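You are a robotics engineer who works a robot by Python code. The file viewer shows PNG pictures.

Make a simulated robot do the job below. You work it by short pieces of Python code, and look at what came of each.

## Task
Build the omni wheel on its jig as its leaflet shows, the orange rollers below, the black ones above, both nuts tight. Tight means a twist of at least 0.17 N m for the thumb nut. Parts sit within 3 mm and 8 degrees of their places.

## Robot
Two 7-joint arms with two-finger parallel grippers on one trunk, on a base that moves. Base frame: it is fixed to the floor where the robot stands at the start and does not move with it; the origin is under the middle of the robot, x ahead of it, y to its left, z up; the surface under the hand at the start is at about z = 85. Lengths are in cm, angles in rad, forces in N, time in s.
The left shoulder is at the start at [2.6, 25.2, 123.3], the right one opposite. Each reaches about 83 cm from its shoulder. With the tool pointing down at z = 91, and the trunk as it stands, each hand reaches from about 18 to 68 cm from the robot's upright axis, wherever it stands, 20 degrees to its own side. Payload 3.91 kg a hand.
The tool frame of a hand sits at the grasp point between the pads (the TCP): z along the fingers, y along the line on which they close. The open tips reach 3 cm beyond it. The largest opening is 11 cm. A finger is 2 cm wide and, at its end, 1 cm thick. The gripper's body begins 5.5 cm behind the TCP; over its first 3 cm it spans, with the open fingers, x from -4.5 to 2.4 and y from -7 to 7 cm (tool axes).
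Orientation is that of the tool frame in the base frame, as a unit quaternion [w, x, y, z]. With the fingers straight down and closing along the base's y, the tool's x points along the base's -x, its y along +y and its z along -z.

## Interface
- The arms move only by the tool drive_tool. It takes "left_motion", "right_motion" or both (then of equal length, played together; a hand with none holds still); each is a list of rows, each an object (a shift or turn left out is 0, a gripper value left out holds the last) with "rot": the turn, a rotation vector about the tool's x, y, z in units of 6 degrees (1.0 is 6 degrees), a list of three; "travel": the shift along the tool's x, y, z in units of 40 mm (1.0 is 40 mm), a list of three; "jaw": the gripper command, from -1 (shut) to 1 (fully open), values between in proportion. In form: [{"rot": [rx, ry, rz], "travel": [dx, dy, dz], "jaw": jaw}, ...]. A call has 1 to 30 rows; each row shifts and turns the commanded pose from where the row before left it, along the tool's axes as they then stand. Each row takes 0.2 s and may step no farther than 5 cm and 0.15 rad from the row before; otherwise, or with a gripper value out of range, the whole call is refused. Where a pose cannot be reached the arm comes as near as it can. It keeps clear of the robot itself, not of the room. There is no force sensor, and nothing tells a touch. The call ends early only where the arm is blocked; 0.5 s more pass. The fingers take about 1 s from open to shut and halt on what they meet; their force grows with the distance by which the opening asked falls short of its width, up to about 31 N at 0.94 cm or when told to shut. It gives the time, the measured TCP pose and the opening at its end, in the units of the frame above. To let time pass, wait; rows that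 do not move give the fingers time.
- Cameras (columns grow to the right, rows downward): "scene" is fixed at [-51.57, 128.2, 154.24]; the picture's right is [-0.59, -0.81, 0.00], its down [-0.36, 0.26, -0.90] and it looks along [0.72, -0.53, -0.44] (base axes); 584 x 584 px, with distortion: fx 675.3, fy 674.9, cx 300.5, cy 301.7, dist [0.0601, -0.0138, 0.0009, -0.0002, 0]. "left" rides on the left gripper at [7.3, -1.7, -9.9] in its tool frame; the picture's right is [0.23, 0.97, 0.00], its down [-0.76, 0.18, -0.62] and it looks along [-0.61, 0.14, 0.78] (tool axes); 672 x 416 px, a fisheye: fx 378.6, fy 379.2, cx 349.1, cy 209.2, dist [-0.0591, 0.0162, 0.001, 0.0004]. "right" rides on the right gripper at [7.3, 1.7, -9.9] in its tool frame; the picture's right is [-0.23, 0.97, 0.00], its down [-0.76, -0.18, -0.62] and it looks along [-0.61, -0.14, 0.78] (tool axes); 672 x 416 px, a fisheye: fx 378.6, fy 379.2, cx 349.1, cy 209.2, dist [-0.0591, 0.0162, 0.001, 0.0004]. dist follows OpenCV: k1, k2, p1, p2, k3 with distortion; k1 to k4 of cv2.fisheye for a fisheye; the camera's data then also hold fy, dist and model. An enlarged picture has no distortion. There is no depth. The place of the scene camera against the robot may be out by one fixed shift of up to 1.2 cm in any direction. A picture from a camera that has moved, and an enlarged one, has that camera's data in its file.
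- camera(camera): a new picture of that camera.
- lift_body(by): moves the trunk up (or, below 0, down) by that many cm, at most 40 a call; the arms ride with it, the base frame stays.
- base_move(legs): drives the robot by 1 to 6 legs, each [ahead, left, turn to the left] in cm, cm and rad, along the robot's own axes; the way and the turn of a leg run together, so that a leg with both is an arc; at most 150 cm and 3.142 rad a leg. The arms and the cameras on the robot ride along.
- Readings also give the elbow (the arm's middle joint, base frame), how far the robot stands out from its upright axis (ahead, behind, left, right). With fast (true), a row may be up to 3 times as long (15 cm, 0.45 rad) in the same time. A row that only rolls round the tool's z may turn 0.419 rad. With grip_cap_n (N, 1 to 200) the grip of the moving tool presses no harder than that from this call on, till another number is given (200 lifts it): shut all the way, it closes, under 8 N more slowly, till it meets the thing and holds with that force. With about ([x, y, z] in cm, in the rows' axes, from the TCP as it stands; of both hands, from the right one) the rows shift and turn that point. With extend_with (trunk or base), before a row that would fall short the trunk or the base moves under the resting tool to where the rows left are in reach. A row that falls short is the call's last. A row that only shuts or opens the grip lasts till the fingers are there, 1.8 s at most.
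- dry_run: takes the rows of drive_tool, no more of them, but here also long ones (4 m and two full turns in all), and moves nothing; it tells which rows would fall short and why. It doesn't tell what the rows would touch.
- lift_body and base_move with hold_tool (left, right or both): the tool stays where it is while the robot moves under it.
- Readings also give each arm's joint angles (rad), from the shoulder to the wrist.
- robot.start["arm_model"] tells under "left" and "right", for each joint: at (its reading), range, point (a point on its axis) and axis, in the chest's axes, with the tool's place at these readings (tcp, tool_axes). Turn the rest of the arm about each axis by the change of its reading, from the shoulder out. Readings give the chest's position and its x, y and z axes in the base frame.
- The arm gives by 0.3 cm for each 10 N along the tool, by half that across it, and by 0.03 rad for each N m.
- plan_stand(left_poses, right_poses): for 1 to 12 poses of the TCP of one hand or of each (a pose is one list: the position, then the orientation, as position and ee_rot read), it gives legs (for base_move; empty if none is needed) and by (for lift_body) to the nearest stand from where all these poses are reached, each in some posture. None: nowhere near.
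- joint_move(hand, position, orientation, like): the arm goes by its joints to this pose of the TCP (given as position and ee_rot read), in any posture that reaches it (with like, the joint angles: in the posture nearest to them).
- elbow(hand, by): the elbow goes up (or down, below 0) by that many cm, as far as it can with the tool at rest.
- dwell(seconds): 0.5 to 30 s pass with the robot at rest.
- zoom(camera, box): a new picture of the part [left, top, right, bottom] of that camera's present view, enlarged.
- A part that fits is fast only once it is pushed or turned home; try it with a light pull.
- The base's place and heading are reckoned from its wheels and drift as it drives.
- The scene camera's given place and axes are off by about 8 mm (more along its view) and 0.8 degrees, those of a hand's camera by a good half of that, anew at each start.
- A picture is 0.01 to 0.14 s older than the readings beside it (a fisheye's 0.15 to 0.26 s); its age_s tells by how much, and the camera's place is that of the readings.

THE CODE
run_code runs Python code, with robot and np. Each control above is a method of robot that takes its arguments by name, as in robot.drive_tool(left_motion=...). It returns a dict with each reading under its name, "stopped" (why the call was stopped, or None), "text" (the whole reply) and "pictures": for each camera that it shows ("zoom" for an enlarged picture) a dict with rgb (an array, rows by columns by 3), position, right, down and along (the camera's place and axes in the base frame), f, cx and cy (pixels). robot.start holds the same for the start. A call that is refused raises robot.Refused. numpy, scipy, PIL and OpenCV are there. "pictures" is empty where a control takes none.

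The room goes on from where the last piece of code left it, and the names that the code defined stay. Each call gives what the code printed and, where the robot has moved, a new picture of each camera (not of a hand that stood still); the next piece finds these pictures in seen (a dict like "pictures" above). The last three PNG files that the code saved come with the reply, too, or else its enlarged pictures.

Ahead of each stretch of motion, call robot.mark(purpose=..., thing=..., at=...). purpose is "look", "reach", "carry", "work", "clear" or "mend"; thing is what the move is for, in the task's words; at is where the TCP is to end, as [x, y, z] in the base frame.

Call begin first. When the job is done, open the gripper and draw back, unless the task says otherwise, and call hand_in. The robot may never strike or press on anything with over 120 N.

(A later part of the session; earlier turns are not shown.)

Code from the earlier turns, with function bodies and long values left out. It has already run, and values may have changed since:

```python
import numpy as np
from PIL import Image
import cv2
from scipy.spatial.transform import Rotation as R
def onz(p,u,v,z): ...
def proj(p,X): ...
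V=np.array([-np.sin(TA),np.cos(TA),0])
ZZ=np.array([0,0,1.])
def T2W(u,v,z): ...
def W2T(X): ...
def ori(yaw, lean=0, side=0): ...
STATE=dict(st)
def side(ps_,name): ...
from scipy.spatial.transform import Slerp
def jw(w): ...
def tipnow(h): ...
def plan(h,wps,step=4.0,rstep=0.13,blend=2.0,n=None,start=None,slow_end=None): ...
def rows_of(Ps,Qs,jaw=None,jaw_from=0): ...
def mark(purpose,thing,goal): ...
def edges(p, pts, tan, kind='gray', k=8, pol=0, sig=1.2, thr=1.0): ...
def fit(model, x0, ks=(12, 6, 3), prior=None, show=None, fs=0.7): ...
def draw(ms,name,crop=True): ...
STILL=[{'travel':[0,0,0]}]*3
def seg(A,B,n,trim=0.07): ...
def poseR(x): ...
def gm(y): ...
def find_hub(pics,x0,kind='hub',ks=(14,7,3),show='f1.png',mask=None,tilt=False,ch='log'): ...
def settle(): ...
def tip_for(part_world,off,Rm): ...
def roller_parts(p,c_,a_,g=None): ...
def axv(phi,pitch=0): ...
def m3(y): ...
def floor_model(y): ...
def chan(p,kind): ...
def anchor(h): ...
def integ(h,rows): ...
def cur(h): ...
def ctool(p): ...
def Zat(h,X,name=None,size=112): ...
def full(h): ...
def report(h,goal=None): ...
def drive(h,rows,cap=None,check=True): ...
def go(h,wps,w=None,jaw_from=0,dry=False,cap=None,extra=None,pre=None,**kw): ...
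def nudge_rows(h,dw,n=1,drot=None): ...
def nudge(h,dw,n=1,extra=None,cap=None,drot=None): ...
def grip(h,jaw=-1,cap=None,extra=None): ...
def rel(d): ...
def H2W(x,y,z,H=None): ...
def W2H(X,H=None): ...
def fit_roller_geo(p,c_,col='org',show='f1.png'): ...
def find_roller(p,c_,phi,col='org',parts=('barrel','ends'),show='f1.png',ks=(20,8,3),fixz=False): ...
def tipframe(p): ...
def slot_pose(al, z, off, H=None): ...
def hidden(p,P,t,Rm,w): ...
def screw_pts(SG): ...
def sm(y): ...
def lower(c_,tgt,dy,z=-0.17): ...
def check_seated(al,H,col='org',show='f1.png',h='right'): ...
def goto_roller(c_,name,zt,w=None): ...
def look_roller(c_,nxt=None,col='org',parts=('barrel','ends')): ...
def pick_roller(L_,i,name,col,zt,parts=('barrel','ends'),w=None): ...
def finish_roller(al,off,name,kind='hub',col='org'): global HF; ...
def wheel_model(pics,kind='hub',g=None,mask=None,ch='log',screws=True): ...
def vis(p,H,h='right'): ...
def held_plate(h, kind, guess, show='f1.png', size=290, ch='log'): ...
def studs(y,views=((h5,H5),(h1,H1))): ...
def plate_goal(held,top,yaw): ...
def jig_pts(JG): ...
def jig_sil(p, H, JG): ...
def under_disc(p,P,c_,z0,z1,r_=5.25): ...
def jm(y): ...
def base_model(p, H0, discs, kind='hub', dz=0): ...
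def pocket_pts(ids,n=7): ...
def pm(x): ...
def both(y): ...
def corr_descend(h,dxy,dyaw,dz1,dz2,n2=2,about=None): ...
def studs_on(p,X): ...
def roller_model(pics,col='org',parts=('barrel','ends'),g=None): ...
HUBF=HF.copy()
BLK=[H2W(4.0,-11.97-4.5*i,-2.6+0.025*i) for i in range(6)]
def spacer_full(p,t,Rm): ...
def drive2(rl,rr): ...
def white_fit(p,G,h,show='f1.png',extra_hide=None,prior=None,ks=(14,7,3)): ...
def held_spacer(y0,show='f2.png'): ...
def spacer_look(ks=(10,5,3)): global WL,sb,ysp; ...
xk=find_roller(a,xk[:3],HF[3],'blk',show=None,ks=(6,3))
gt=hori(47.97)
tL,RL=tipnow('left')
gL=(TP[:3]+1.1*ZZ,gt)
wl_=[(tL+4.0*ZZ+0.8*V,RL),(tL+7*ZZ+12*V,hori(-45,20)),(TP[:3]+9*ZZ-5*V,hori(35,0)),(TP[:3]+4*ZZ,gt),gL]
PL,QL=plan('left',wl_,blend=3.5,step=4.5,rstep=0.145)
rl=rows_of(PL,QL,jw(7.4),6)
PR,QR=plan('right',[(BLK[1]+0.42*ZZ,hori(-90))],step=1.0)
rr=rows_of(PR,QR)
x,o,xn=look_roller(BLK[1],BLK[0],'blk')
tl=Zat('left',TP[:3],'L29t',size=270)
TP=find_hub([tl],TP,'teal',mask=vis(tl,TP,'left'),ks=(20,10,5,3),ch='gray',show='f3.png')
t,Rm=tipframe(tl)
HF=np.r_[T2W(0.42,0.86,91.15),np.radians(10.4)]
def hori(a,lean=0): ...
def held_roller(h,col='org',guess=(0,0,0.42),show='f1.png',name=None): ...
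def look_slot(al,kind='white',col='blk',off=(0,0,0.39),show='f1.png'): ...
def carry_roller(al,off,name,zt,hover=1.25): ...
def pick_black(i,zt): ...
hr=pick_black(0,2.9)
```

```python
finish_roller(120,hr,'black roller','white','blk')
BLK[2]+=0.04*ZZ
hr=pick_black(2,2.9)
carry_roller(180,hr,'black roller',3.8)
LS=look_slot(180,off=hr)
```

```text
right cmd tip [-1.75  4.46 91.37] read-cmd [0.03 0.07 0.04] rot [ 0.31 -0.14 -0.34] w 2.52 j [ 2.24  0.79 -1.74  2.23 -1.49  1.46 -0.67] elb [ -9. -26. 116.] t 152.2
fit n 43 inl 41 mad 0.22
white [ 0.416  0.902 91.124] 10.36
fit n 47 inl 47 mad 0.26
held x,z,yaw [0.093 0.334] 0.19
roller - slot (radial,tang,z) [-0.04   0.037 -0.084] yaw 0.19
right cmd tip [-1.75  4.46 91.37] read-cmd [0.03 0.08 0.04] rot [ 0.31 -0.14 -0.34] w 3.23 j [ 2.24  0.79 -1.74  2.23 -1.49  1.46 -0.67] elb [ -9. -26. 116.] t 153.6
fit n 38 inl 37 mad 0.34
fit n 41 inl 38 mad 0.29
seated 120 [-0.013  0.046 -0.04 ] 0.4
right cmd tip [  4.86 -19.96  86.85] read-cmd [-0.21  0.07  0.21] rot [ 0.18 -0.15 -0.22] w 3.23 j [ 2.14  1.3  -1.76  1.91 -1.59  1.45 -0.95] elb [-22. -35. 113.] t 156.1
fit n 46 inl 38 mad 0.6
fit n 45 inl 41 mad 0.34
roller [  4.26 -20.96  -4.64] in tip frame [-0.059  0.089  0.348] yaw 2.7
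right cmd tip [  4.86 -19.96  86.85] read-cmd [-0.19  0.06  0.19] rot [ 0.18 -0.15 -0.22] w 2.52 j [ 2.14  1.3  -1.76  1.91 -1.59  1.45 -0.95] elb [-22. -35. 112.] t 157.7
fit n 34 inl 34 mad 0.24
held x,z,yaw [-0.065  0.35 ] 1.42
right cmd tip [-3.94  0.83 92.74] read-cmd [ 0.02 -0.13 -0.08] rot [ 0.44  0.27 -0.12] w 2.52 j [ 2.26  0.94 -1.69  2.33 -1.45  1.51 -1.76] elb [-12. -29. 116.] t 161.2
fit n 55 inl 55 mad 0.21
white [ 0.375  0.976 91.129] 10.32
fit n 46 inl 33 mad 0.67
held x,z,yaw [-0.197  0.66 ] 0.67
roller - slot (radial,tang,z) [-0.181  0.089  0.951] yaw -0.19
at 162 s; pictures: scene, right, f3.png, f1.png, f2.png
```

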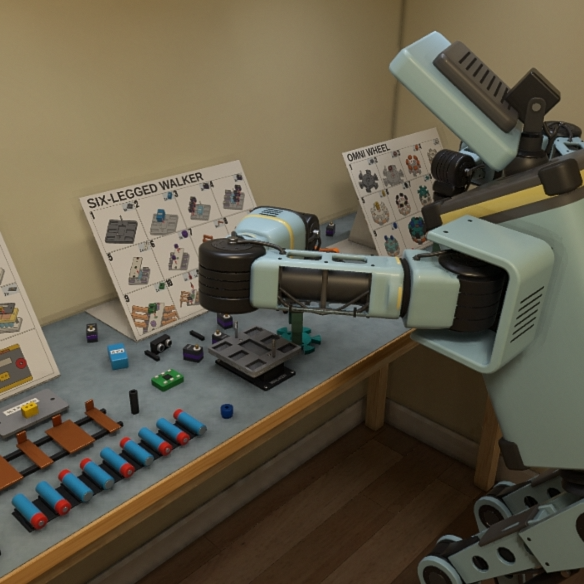

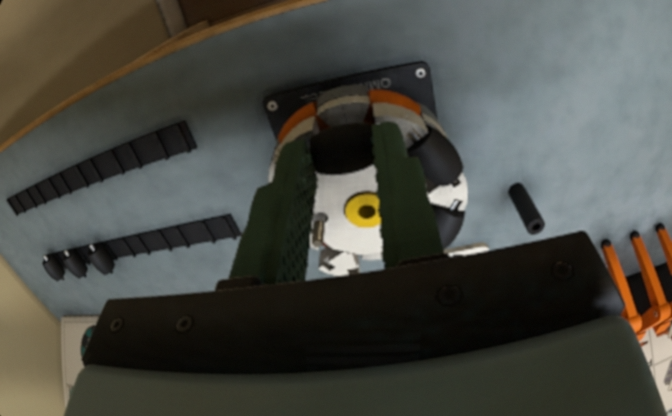

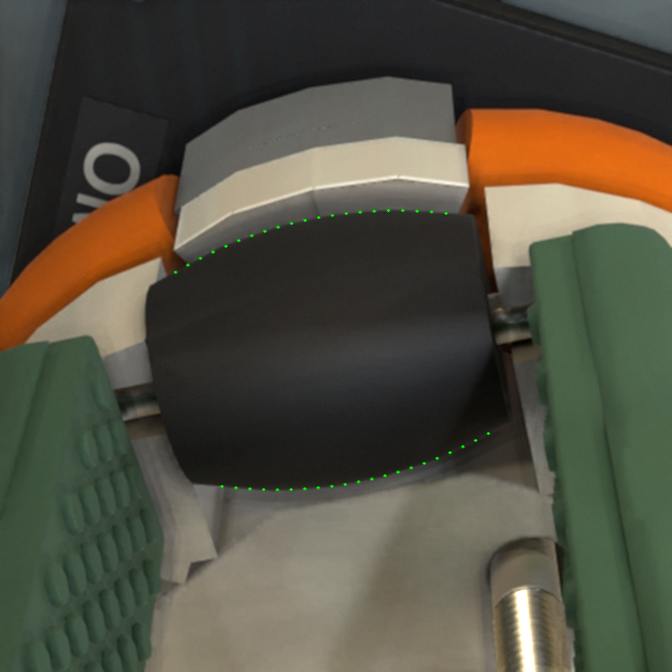

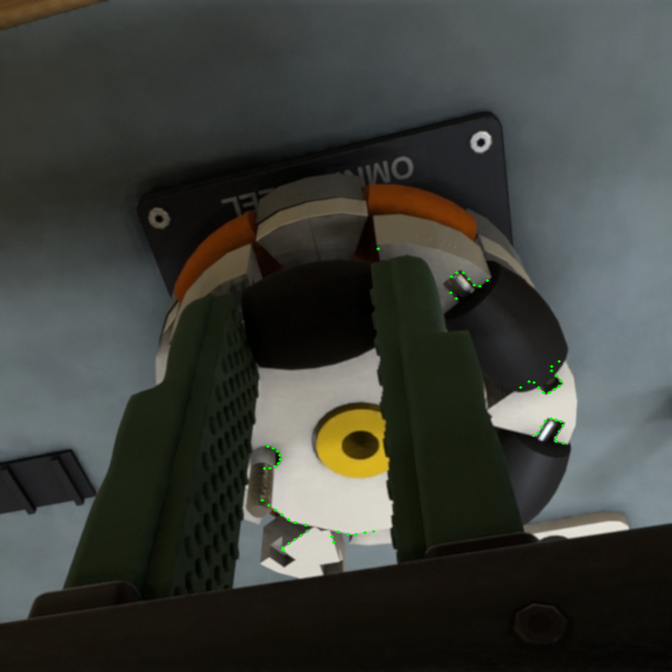

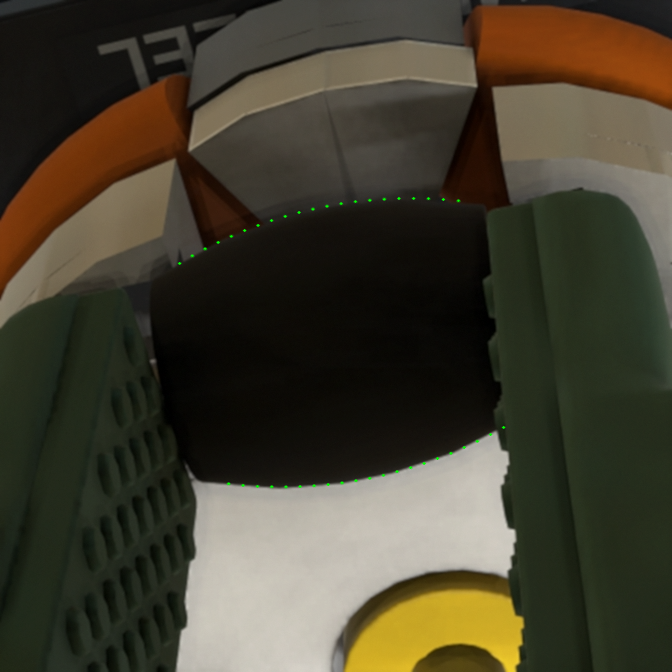

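```python
t,Rm=tipnow('right');a=Zat('right',t+Rm.apply([-0.1,0,0.5]),size=105);t,Rm=tipframe(a)
def bright(p,g=0.5): return (255*(p['rgb']/255.)**g).astype(np.uint8)
def pm(y):
    ax=Rm.apply([y[3],1,y[4]]);ax/=np.linalg.norm(ax);o=roller_parts(a,t+Rm.apply(y[:3]),ax)
    return [(a,*o['barrel'],'log',0),(a,o['ends'][0][14:],o['ends'][1][14:],'log',0)]
for k in ('log','gray'):
    y=fit(lambda y:[(m[0],m[1],m[2],k,0) for m in pm(y)],[-0.15,0,0.55,0,0],ks=(10,5,3),prior=lambda y:np.array([y[1]/0.01]*4));print(k,y[:3],np.degrees(y[3:]))
im=bright(a).copy()
for m in pm(y):
    for u_,v_ in proj(a,m[1]): cv2.circle(im,(int(u_),int(v_)),1,(0,255,0),-1)
import glob
fs=sorted(glob.glob('pics/*_zoom.png'),key=lambda s:int(s.split('/')[1].split('_')[0]));print(fs[-8:])
side([im,bright({'rgb':np.array(Image.open(fs[-4]).convert('RGB'))})],'s.png');side([bright({'rgb':np.array(Image.open(fs[-5]).convert('RGB'))})],'s2.png')
```

```text
fit n 50 inl 40 mad 0.37
log [-0.244 -0.031  0.736] [-0.157  1.405]
fit n 50 inl 42 mad 0.26
gray [-0.228 -0.022  0.703] [0.166 1.111]
['pics/661_zoom.png', 'pics/663_zoom.png', 'pics/667_zoom.png', 'pics/672_zoom.png', 'pics/676_zoom.png', 'pics/681_zoom.png', 'pics/683_zoom.png', 'pics/686_zoom.png']
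at 162 s; pictures: s.png, s2.png
```

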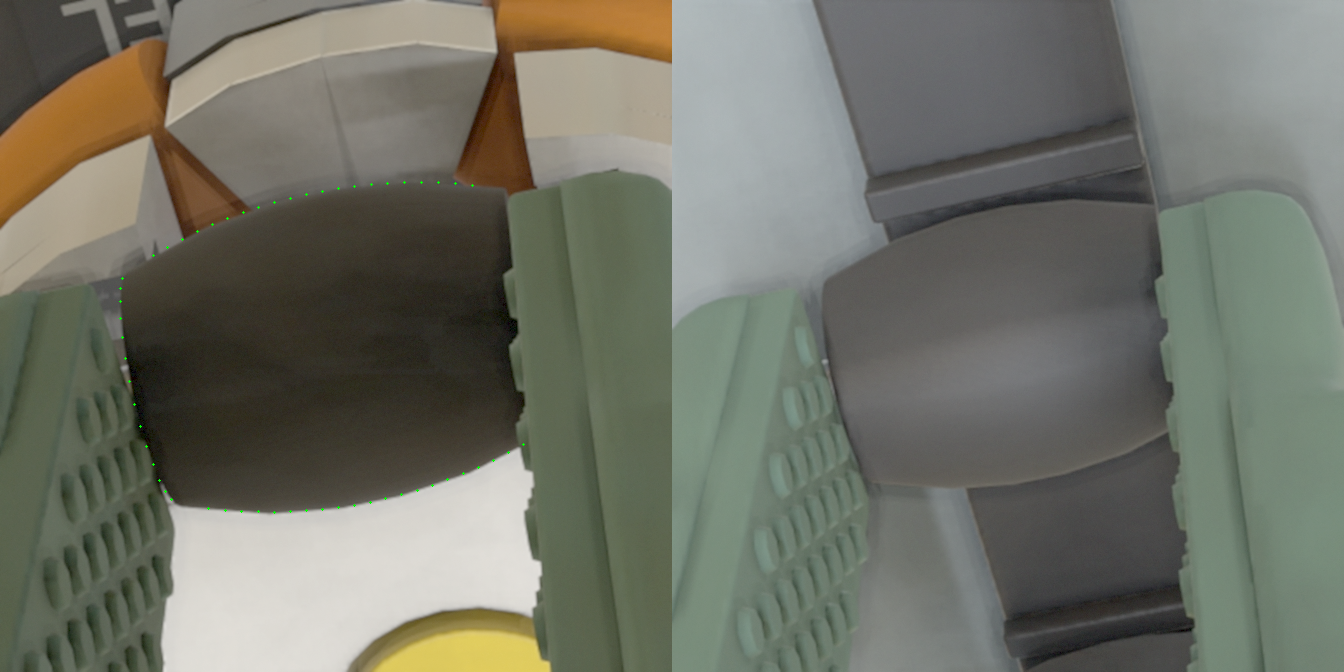

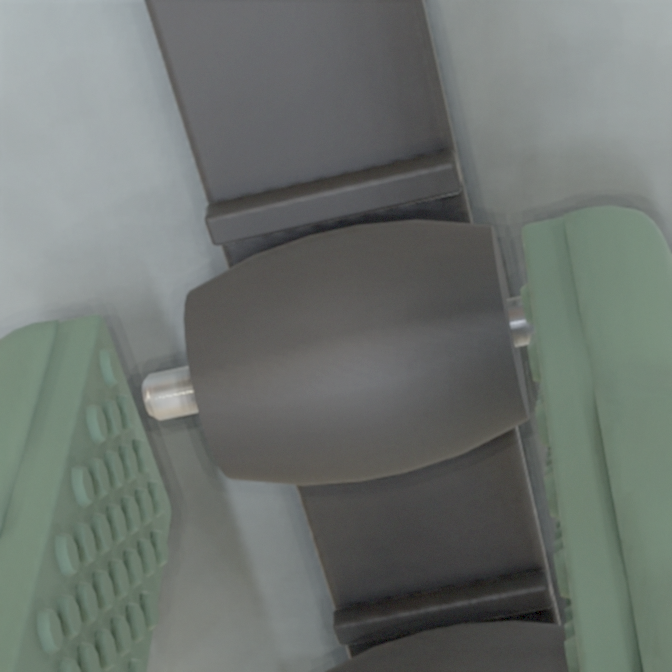

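```python
hr=np.array([-0.228,0,0.70])
LS=look_slot(180,off=hr,show=None)
def lower(c_,tgt,dy,z=-0.17):
    dw=tgt+z*ZZ-c_;t,Rm=tipnow('right');R1=R.from_euler('z',-dy if abs(dy)>0.004 else 0)*Rm
    d1=float(np.clip(c_[2]-tgt[2]-1.0,0,0.25))
    p0_=cur('right')[0];pa=t+np.r_[dw[:2],-d1]-R1.apply([0,0,3]);pb=t+dw-R1.apply([0,0,3])
    Ps=np.array([p0_,pa,pa+(pb-pa)*0.5,pb]);Qs=R.concatenate([Rm,R1,R1,R1]);rows=rows_of(Ps,Qs)
    if d1<0.05: rows=rows[:1]+STILL[:1]+rows[1:]
    drive('right',rows);settle()
finish_roller(180,hr,'black roller','white','blk')
```

```text
fit n 57 inl 57 mad 0.22
white [ 0.375  0.974 91.129] 10.34
fit n 47 inl 43 mad 0.46
held x,z,yaw [-0.223  0.693] 0.75
roller - slot (radial,tang,z) [-0.207  0.085  0.918] yaw -0.21
right cmd tip [-4.15  0.91 91.65] read-cmd [ 0.13 -0.    0.12] rot [ 0.44  0.27 -0.12] w 2.53 j [ 2.26  0.94 -1.72  2.34 -1.48  1.48 -1.74] elb [-12. -29. 116.] t 162.8
fit n 36 inl 32 mad 0.27
white [ 0.384  0.919 91.122] 9.11
fit n 31 inl 26 mad 0.25
held x,z,yaw [-0.284  0.699] -3.67
roller - slot (radial,tang,z) [-0.053  0.034 -0.168] yaw 1.19
right cmd tip [-4.15  0.91 91.65] read-cmd [ 0.11 -0.02  0.13] rot [ 0.13 -0.22 -0.12] w 3.22 j [ 2.26  0.93 -1.73  2.34 -1.49  1.49 -1.74] elb [-12. -29. 116.] t 164.2
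fit n 25 inl 22 mad 0.53
fit n 35 inl 29 mad 0.47
seated 180 [0.065 0.031 0.116] -2.6
at 164 s; pictures: scene, right, f2.png, f3.png
```

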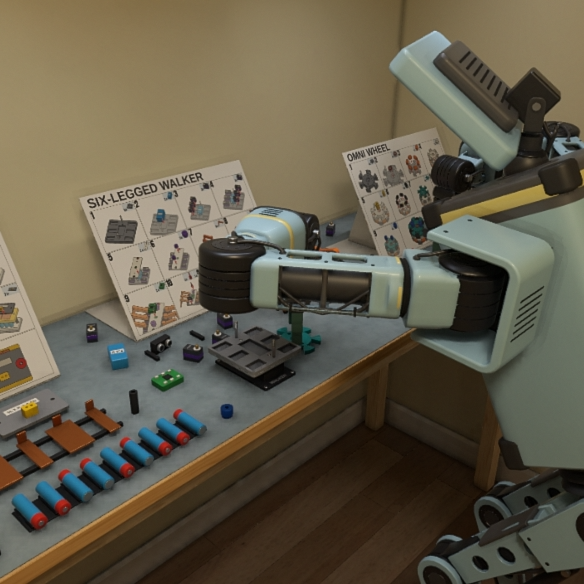

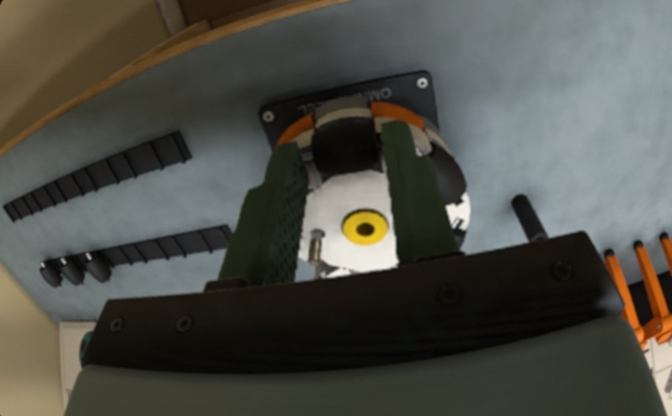

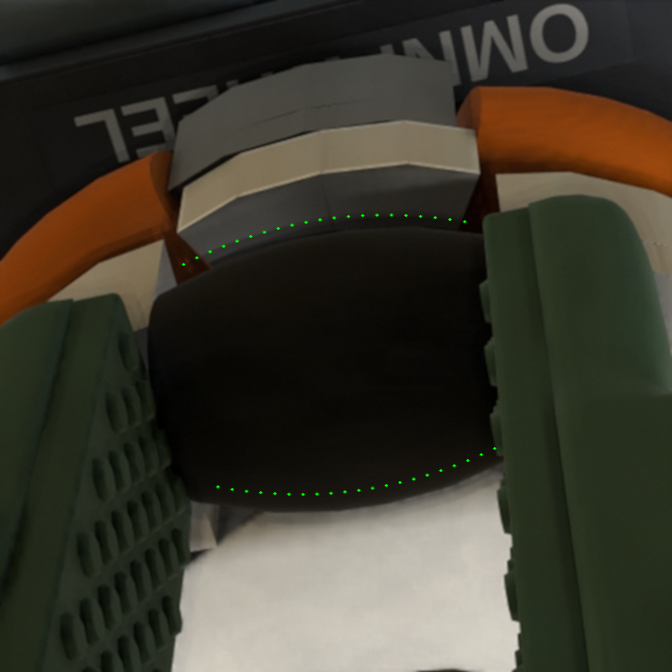

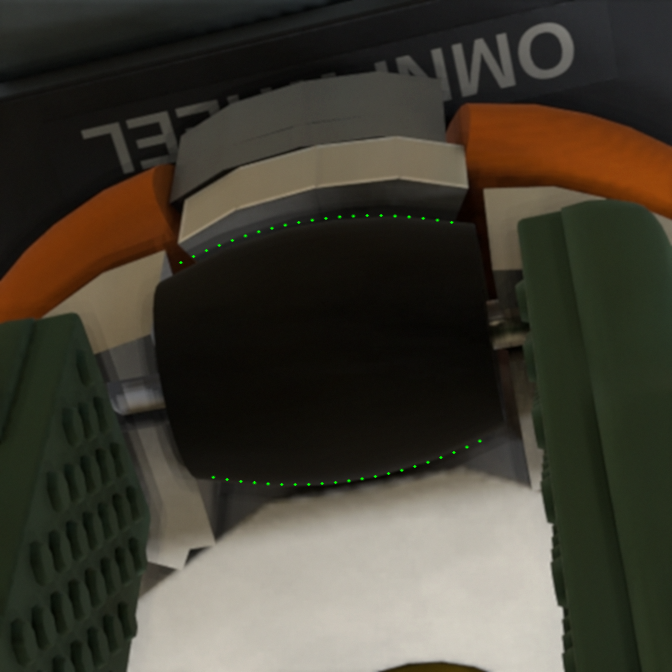

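```python
hp=Zat('right',H2W(-2.5,0,0),size=280);G=np.r_[HF[:3],np.radians(9.3)]
Hn=white_fit(hp,G,'right',ks=(8,5,3),show='f1.png')
a=Zat('right',H2W(-4.3,0,-0.27,Hn),size=125);im=bright(a,0.45).copy()
o_=roller_parts(a,H2W(-4.3,0,-0.27,Hn),axv(Hn[3]+np.pi/2))
for n in o_:
    for u_,v_ in proj(a,o_[n][0]): cv2.circle(im,(int(u_),int(v_)),1,(0,255,0),-1)
side([im],'s.png')
```

```text
fit n 78 inl 68 mad 0.45
white [ 0.369  0.905 91.124] 9.04
at 164 s; pictures: f1.png, s.png
```

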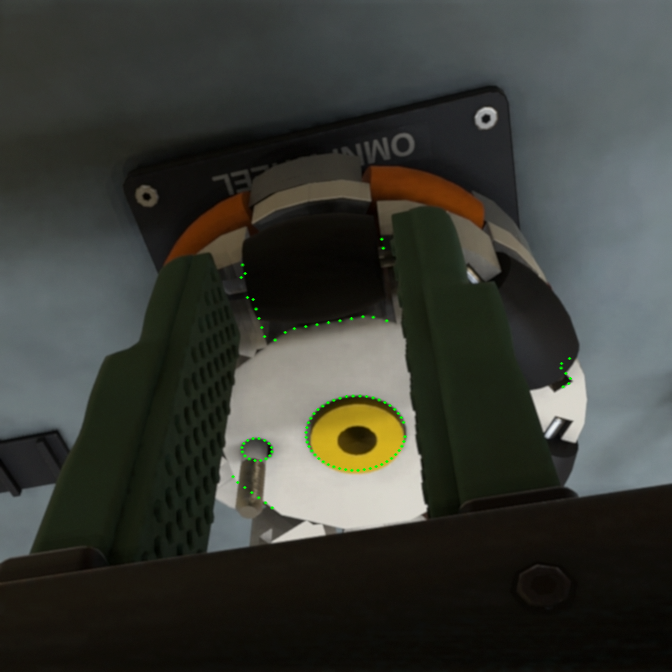

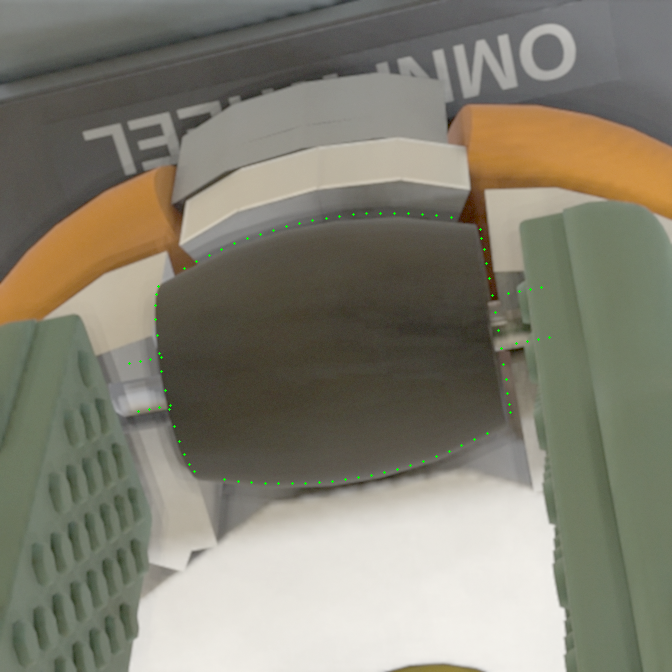

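```python
HF=np.r_[T2W(0.40,0.89,91.13),np.radians(9.15)]
import io,contextlib
def quiet(f,*a,**k):
    with contextlib.redirect_stdout(io.StringIO()): return f(*a,**k)
def score(ms,k=2):
    s_=0
    for p,P,T,ch,pol in ms:
        i,uv,nn=edges(p,P,T,ch,k+1,pol,thr=0.5)
        if len(i): s_+=np.exp(-(((proj(p,P[i])-uv)*nn).sum(1)/0.7)**2).sum()
    return s_
def find_black(p,c_,phi,parts=('barrel','ends'),show='f1.png'):
    m=roller_model([p],'blk',parts);d_=c_-p['position'];d_/=abs(d_[2]);e_=np.cross(axv(phi),ZZ);res=[]
    for dz in(-0.45,-0.15,0.15,0.45):
        for de in(-0.12,0,0.12):
            try: x=quiet(fit,m,np.r_[c_+dz*d_+de*e_,phi],ks=(9,5,3),prior=lambda y:np.full(9,(y[3]-phi)/0.012))
            except Exception: continue
            res.append((score(m(x)),x))
    res.sort(key=lambda r_:-r_[0]);print('scores',[(round(float(s_)),round(float(x[2]),2)) for s_,x in res[:6]]);x=res[0][1]
    if show: draw(m(x),show)
    return x
def look_black(c_):
    a=Zat('right',c_,size=130);x=find_black(a,c_,HUBF[3]);t,Rm=tipframe(a);o=Rm.inv().apply(x[:3]-t);print('roller',W2H(x[:3],HUBF).round(2),'in tip frame',o.round(3),'yaw',np.degrees(x[3]-HUBF[3]).round(1));return x[:3],o
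BLK[3]=H2W(4.22,-25.5,-2.68,HUBF)
goto_roller(BLK[3],'black roller',2.9)
x,o=look_black(BLK[3])
```

```text
right cmd tip [  5.03 -24.58  86.62] read-cmd [-0.11  0.03  0.06] rot [-0.09  0.07 -0.06] w 3.22 j [ 2.19  1.35 -1.83  1.81 -1.57  1.44 -1.1 ] elb [-24. -36. 113.] t 167.7
scores [(44, 86.26), (44, 86.27), (44, 86.26), (44, 86.27), (44, 86.27), (44, 86.27)]
roller [  4.18 -25.39  -2.64] in tip frame [ 0.111 -0.039  0.36 ] yaw 0.1
at 168 s; pictures: scene, right, f1.png
```

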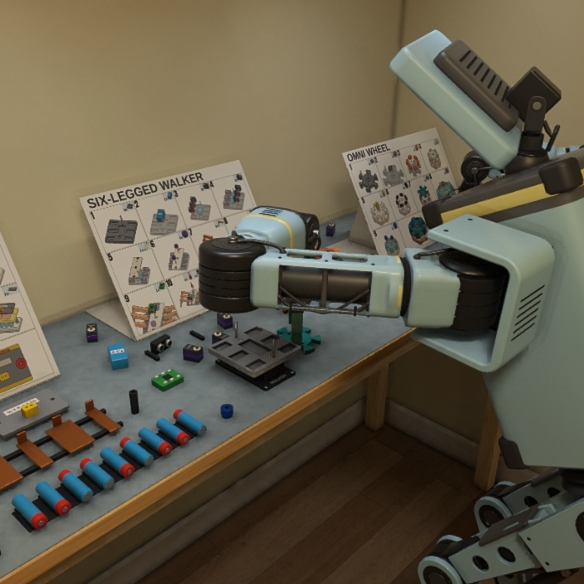

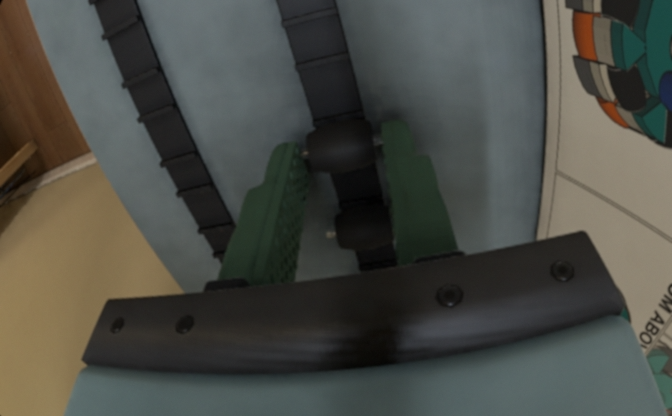

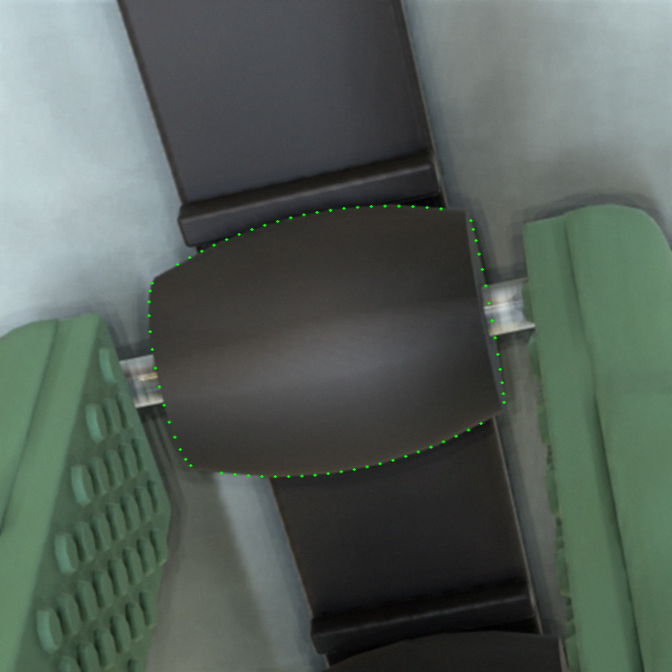

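```python
def close_black(o):
    if abs(o[1])>0.12: drive('right',[{'travel':[0,o[1]/4,0]},{'jaw':-1}]+STILL[:2])
    else: grip('right',-1,extra=STILL[:2])
    if not 2.42<STATE['right_width']<2.64: raise RuntimeError('bad width')
    o2=held_roller('right','blk',guess=(o[0],0,o[2]),show=None);return (o2+np.array([o[0],0,o[2]]))/2
hr=close_black(o);BLK[4]=x+R.from_euler('z',HUBF[3]).apply([0.02,-4.5,0.02])
carry_roller(0,hr,'black roller',3.4,hover=1.4)
LS=look_slot(0,off=hr)
```

```text
right cmd tip [  5.03 -24.58  86.62] read-cmd [-0.08  0.03  0.08] rot [ 0.16  0.01 -0.06] w 2.53 j [ 2.19  1.35 -1.82  1.81 -1.57  1.44 -1.1 ] elb [-24. -36. 113.] t 169.5
fit n 51 inl 50 mad 0.23
held x,z,yaw [0.111 0.36 ] 0.04
right cmd tip [ 4.81  0.86 92.89] read-cmd [ 0.21 -0.02  0.06] rot [ 0.24 -0.1  -0.32] w 2.53 j [ 2.21  0.83 -1.68  2.   -1.48  1.52 -1.95] elb [ -9. -26. 116.] t 173.0
fit n 178 inl 172 mad 0.25
white [ 0.301  0.92  91.168] 9.09
fit n 54 inl 54 mad 0.47
held x,z,yaw [0.095 0.396] -0.06
roller - slot (radial,tang,z) [ 0.116 -0.022  1.326] yaw -0.19
at 173 s; pictures: scene, right, f1.png, f2.png
```

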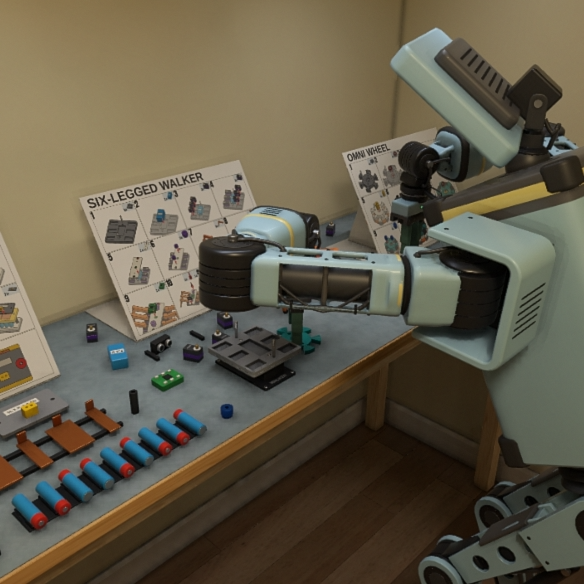

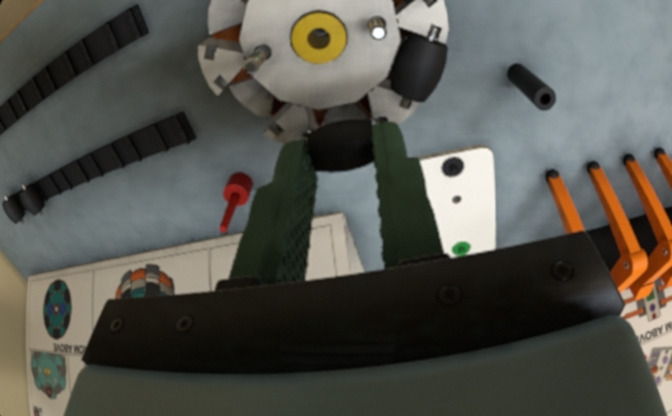

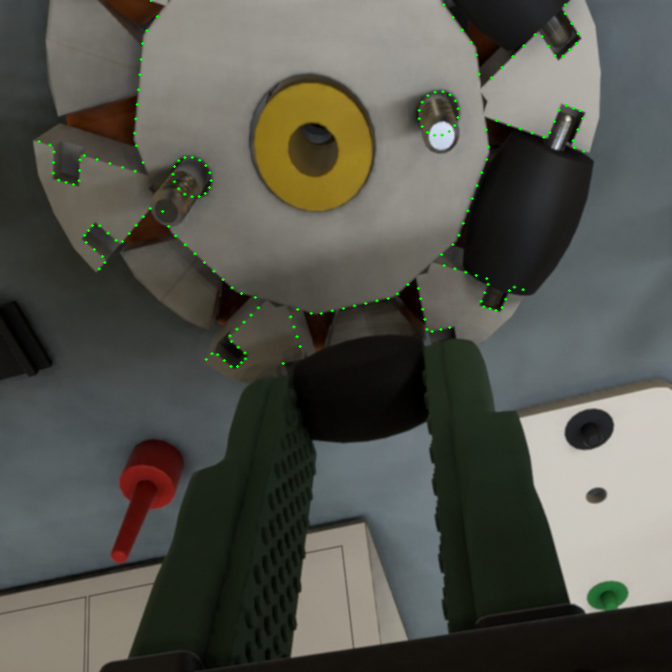

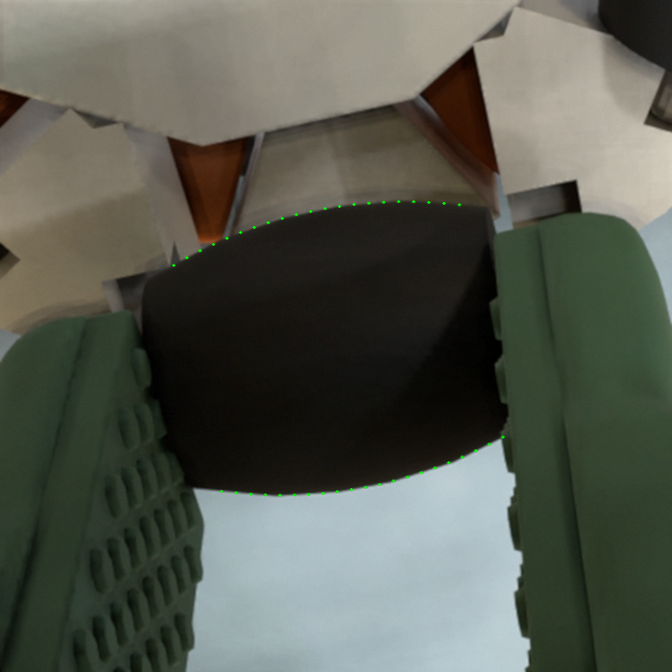

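```python
def check_seated(al,H,col='blk',show='f3.png',h='right'):
    tg=H2W(4.3*np.cos(np.radians(al)),4.3*np.sin(np.radians(al)),-0.30,H);a=Zat(h,tg,size=125);phi=H[3]+np.radians(al+90)
    m=roller_model([a],col,('barrel','ends'));x=fit(m,np.r_[tg,phi],ks=(9,5,3),prior=lambda y:np.r_[np.full(9,(y[3]-phi)/0.012),np.full(4,(y[2]-tg[2])/0.15)])
    im=bright(a,0.55).copy()
    for mm in m(np.r_[tg,phi]):
        for u_,v_ in proj(a,mm[1]): cv2.circle(im,(int(u_),int(v_)),1,(0,255,0),-1)
    side([im],show)
    e=R.from_euler('z',-(H[3]+np.radians(al))).apply(x[:3]-tg);print('seated',al,e.round(3));return e
finish_roller(0,hr,'black roller','white','blk')
goto_roller(BLK[4],'black roller',2.7)
x,o=look_black(BLK[4])
```

```text
right cmd tip [ 4.69  0.88 91.39] read-cmd [ 0.21 -0.07 -0.02] rot [ 0.24 -0.1  -0.43] w 2.53 j [ 2.24  0.83 -1.73  2.01 -1.48  1.49 -1.94] elb [ -9. -26. 116.] t 174.4
fit n 153 inl 146 mad 0.24
white [ 0.296  0.936 91.13 ] 9.2
fit n 44 inl 42 mad 0.24
held x,z,yaw [0.109 0.373] -0.27
roller - slot (radial,tang,z) [-0.009 -0.026 -0.109] yaw -0.24
right cmd tip [ 4.69  0.88 91.39] read-cmd [ 0.18 -0.08 -0.02] rot [ 0.24 -0.1  -0.43] w 3.26 j [ 2.24  0.83 -1.73  2.01 -1.48  1.49 -1.94] elb [ -9. -26. 116.] t 176.1
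fit n 59 inl 57 mad 0.19
seated 0 [-0.035 -0.021  0.002]
right cmd tip [  5.06 -28.97  86.68] read-cmd [ 0.   -0.17 -0.  ] rot [ 0.07  0.09 -0.38] w 3.26 j [ 2.13  1.39 -1.77  1.71 -1.57  1.44 -1.24] elb [-25. -36. 112.] t 179.5
scores [(43, 86.36), (43, 86.36), (43, 86.36), (43, 86.36), (42, 86.35), (21, 86.19)]
roller [  4.18 -29.71  -2.55] in tip frame [ 0.18  -0.021  0.327] yaw 0.2
at 180 s; pictures: scene, right, f2.png, f3.png, f1.png
```

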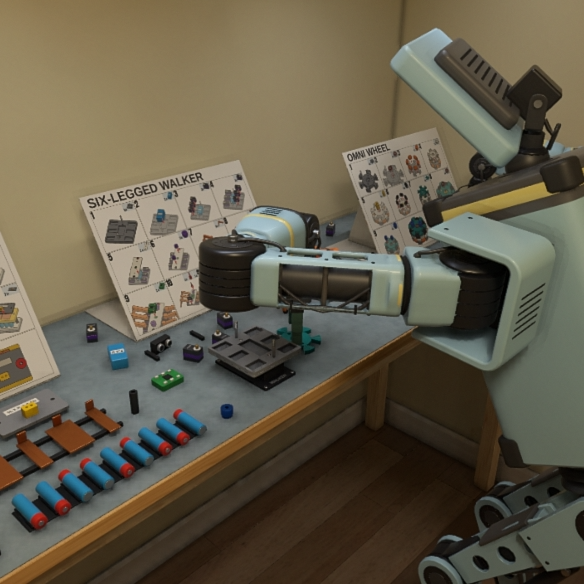

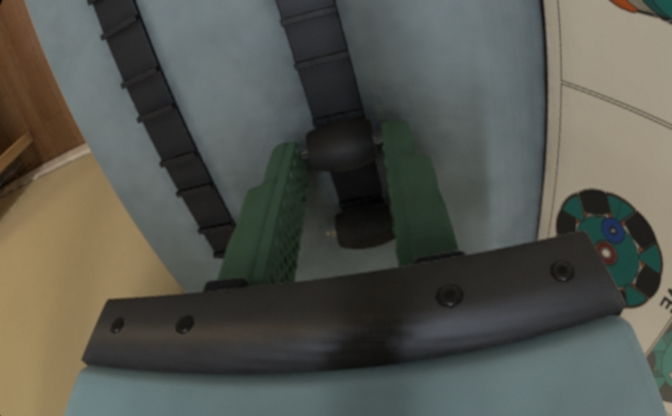

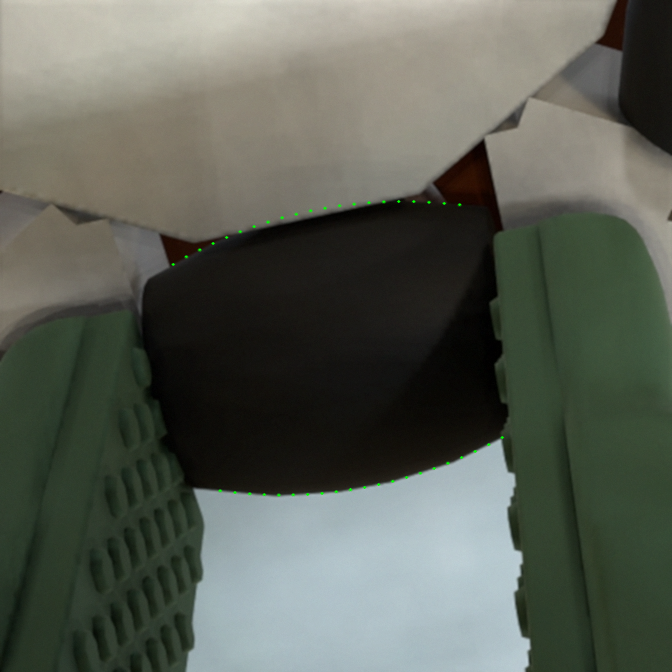

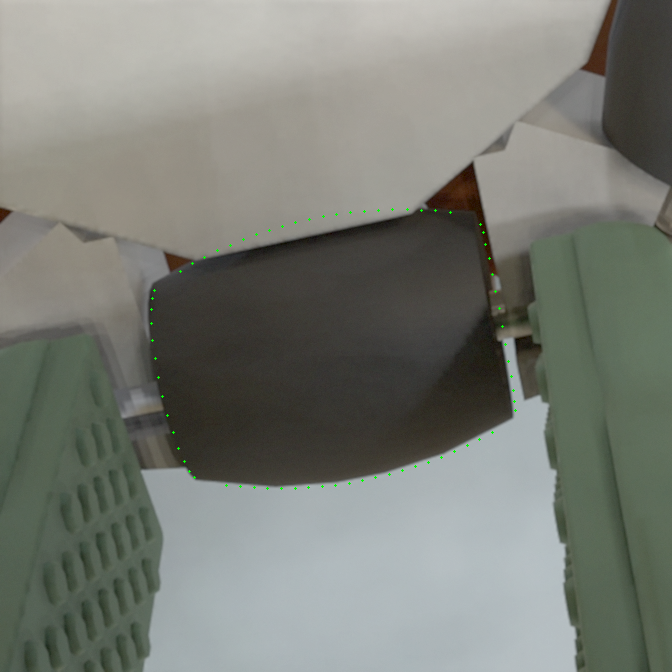

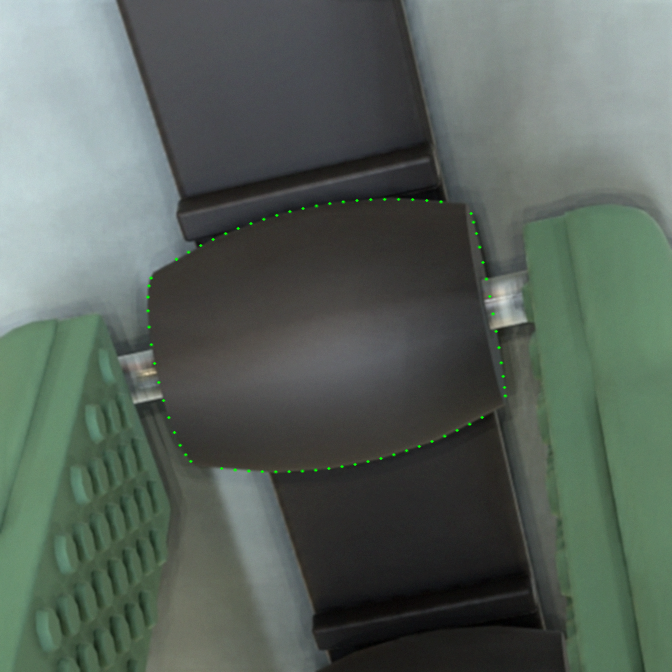

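```python
hr=close_black(o);BLK[5]=x+R.from_euler('z',HUBF[3]).apply([0.02,-4.5,0.02])
carry_roller(240,hr,'black roller',3.0,hover=1.4)
LS=look_slot(240,off=hr)
```

```text
right cmd tip [  5.06 -28.97  86.68] read-cmd [-0.   -0.14  0.05] rot [ 0.09 -0.07 -0.38] w 2.53 j [ 2.13  1.39 -1.77  1.71 -1.57  1.44 -1.24] elb [-25. -36. 112.] t 181.2
fit n 54 inl 54 mad 0.26
held x,z,yaw [0.18  0.341] 0.35
right cmd tip [-1.92 -2.95 92.86] read-cmd [0.01 0.12 0.2 ] rot [ 0.07 -0.09 -0.11] w 2.53 j [ 2.32  1.03 -1.74  2.27 -1.45  1.52  0.21] elb [-15. -31. 116.] t 183.7
fit n 184 inl 174 mad 0.25
white [ 0.402  0.906 91.045] 9.21
fit n 55 inl 55 mad 0.44
held x,z,yaw [0.179 0.361] 0.2
roller - slot (radial,tang,z) [ 0.021 -0.053  1.459] yaw 0.09
at 184 s; pictures: scene, right, f1.png, f2.png
```

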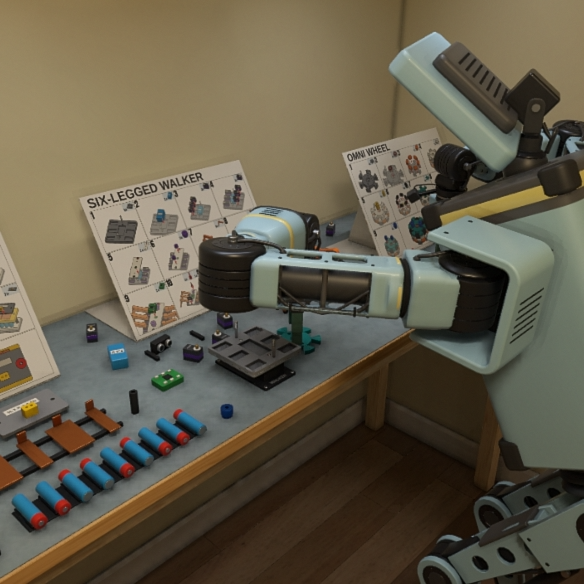

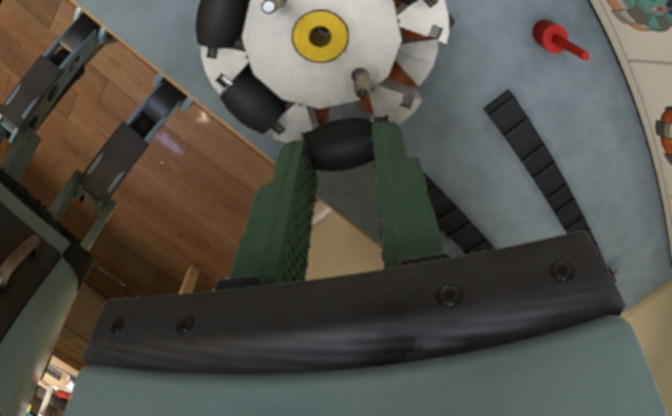

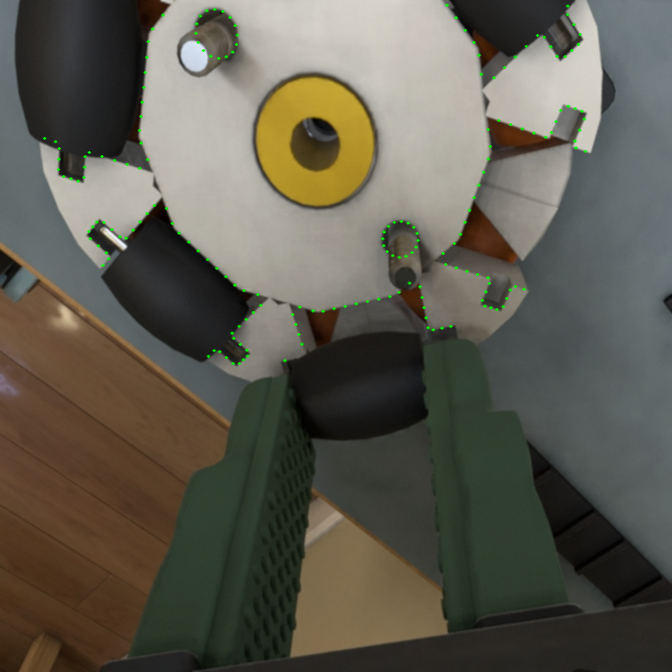

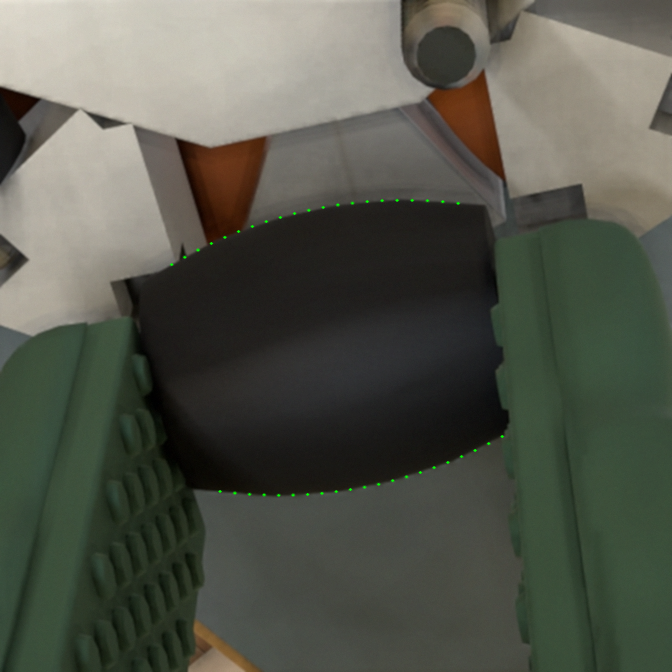

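```python
finish_roller(240,hr,'black roller','white','blk')
goto_roller(BLK[5],'black roller',2.2)
x,o=look_black(BLK[5])
```

```text
right cmd tip [-1.86 -2.96 91.23] read-cmd [-0.05  0.16  0.11] rot [ 0.16 -0.03  0.05] w 2.53 j [ 2.28  1.03 -1.76  2.28 -1.49  1.49  0.21] elb [-14. -31. 116.] t 185.1
fit n 158 inl 150 mad 0.24
white [ 0.436  0.903 91.088] 9.08
fit n 43 inl 42 mad 0.25
held x,z,yaw [0.192 0.342] 0.28
roller - slot (radial,tang,z) [ 0.002 -0.021 -0.195] yaw 0.13
right cmd tip [-1.86 -2.96 91.23] read-cmd [-0.02  0.13  0.12] rot [ 0.16 -0.03  0.05] w 3.22 j [ 2.28  1.03 -1.76  2.28 -1.49  1.49  0.21] elb [-14. -31. 115.] t 186.6
fit n 61 inl 58 mad 0.21
seated 240 [-0.034 -0.022  0.014]
right cmd tip [  5.12 -33.29  86.78] read-cmd [-0.33  0.12 -0.07] rot [ 0.22  0.26 -0.38] w 3.22 j [ 2.13  1.41 -1.77  1.6  -1.56  1.45 -1.37] elb [-25. -37. 112.] t 189.2
scores [(10, 86.47), (10, 86.28), (10, 86.92), (10, 86.23), (9, 86.23), (9, 86.66)]
roller [  4.22 -34.09  -2.43] in tip frame [0.113 0.026 0.306] yaw 0.0
at 190 s; pictures: scene, right, f2.png, f3.png, f1.png
```

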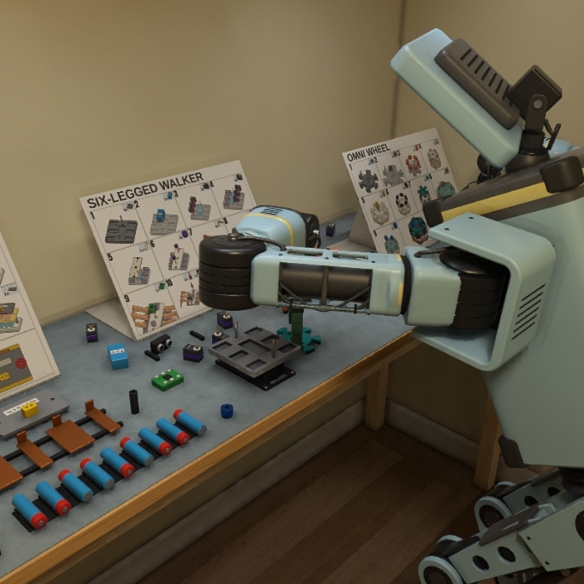

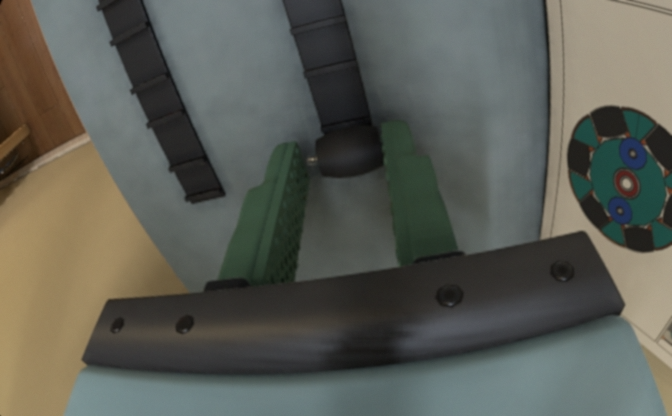

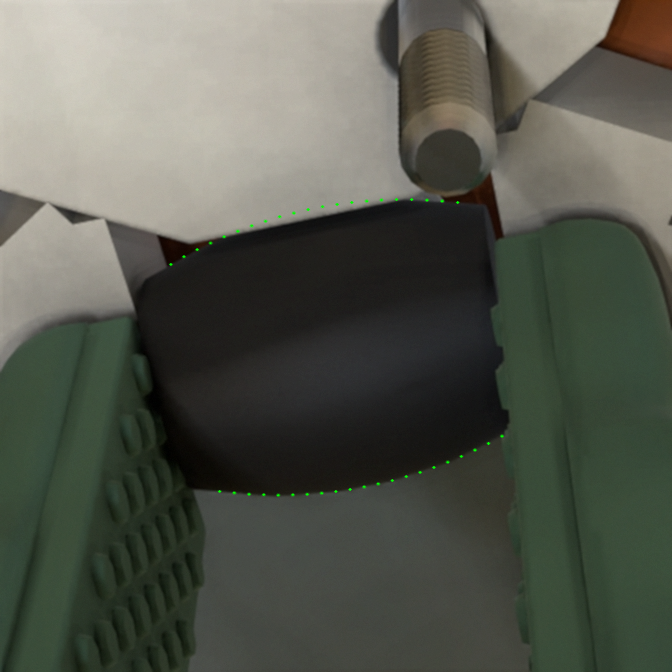

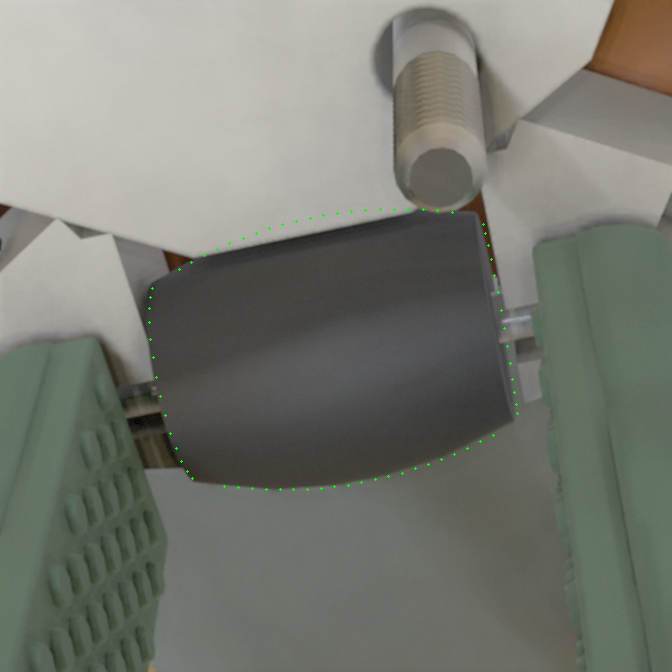

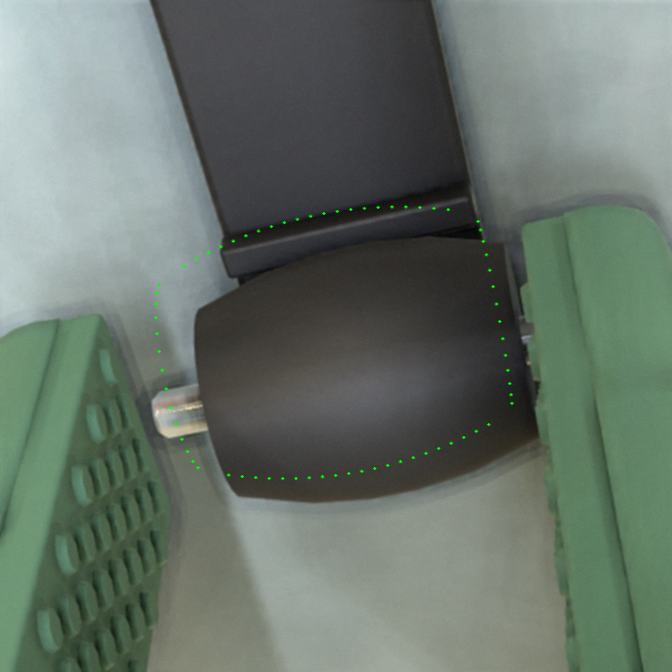

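```python
a=Zat('right',BLK[5],size=130);c_=onz(a,369,372,BLK[5][2]-0.05)
x,o=look_black(c_)
```

```text
scores [(41, 86.22), (41, 86.22), (41, 86.23), (41, 86.22), (41, 86.22), (41, 86.23)]
roller [  4.39 -34.53  -2.68] in tip frame [-0.326  0.196  0.552] yaw 0.3
at 190 s; pictures: f1.png
```

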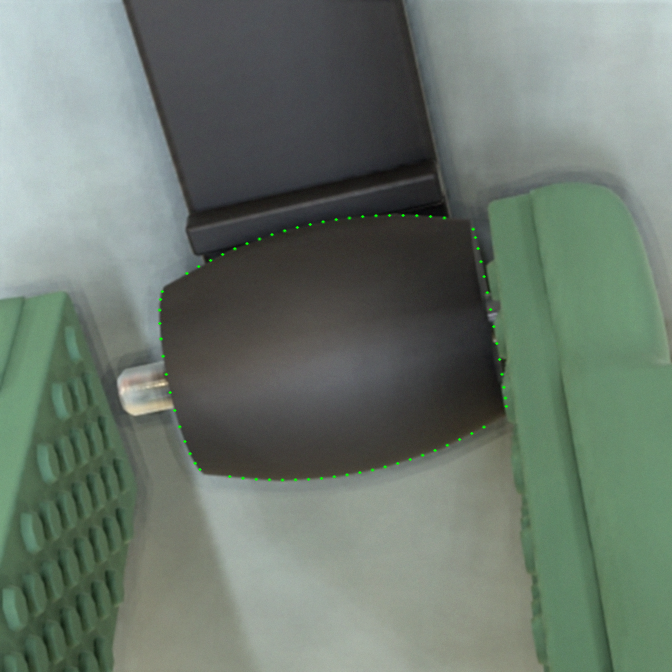

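```python
drive('right',[{'travel':[-0.30/4,0.19/4,0.12/4]},STILL[0],{'jaw':-1}]+STILL[:2])
t,Rm=tipnow('right');a=Zat('right',t+Rm.apply([0,0,0.42]),size=120);t,Rm=tipframe(a)
x=find_black(a,t+Rm.apply([-0.03,0,0.43]),HUBF[3],parts=('barrel',));o=Rm.inv().apply(x[:3]-t);print(o,STATE['right_width'])
```

```text
right cmd tip [  5.31 -33.58  86.66] read-cmd [-0.2   0.16 -0.08] rot [ 0.31  0.19 -0.38] w 2.52 j [ 2.13  1.4  -1.77  1.58 -1.56  1.45 -1.38] elb [-25. -36. 113.] t 191.6
scores [(27, 86.26), (26, 86.26), (26, 86.26), (26, 86.26), (26, 86.26), (23, 86.93)]
[-0.025 -0.01   0.399] 2.52
at 192 s; pictures: scene, right, f1.png
```

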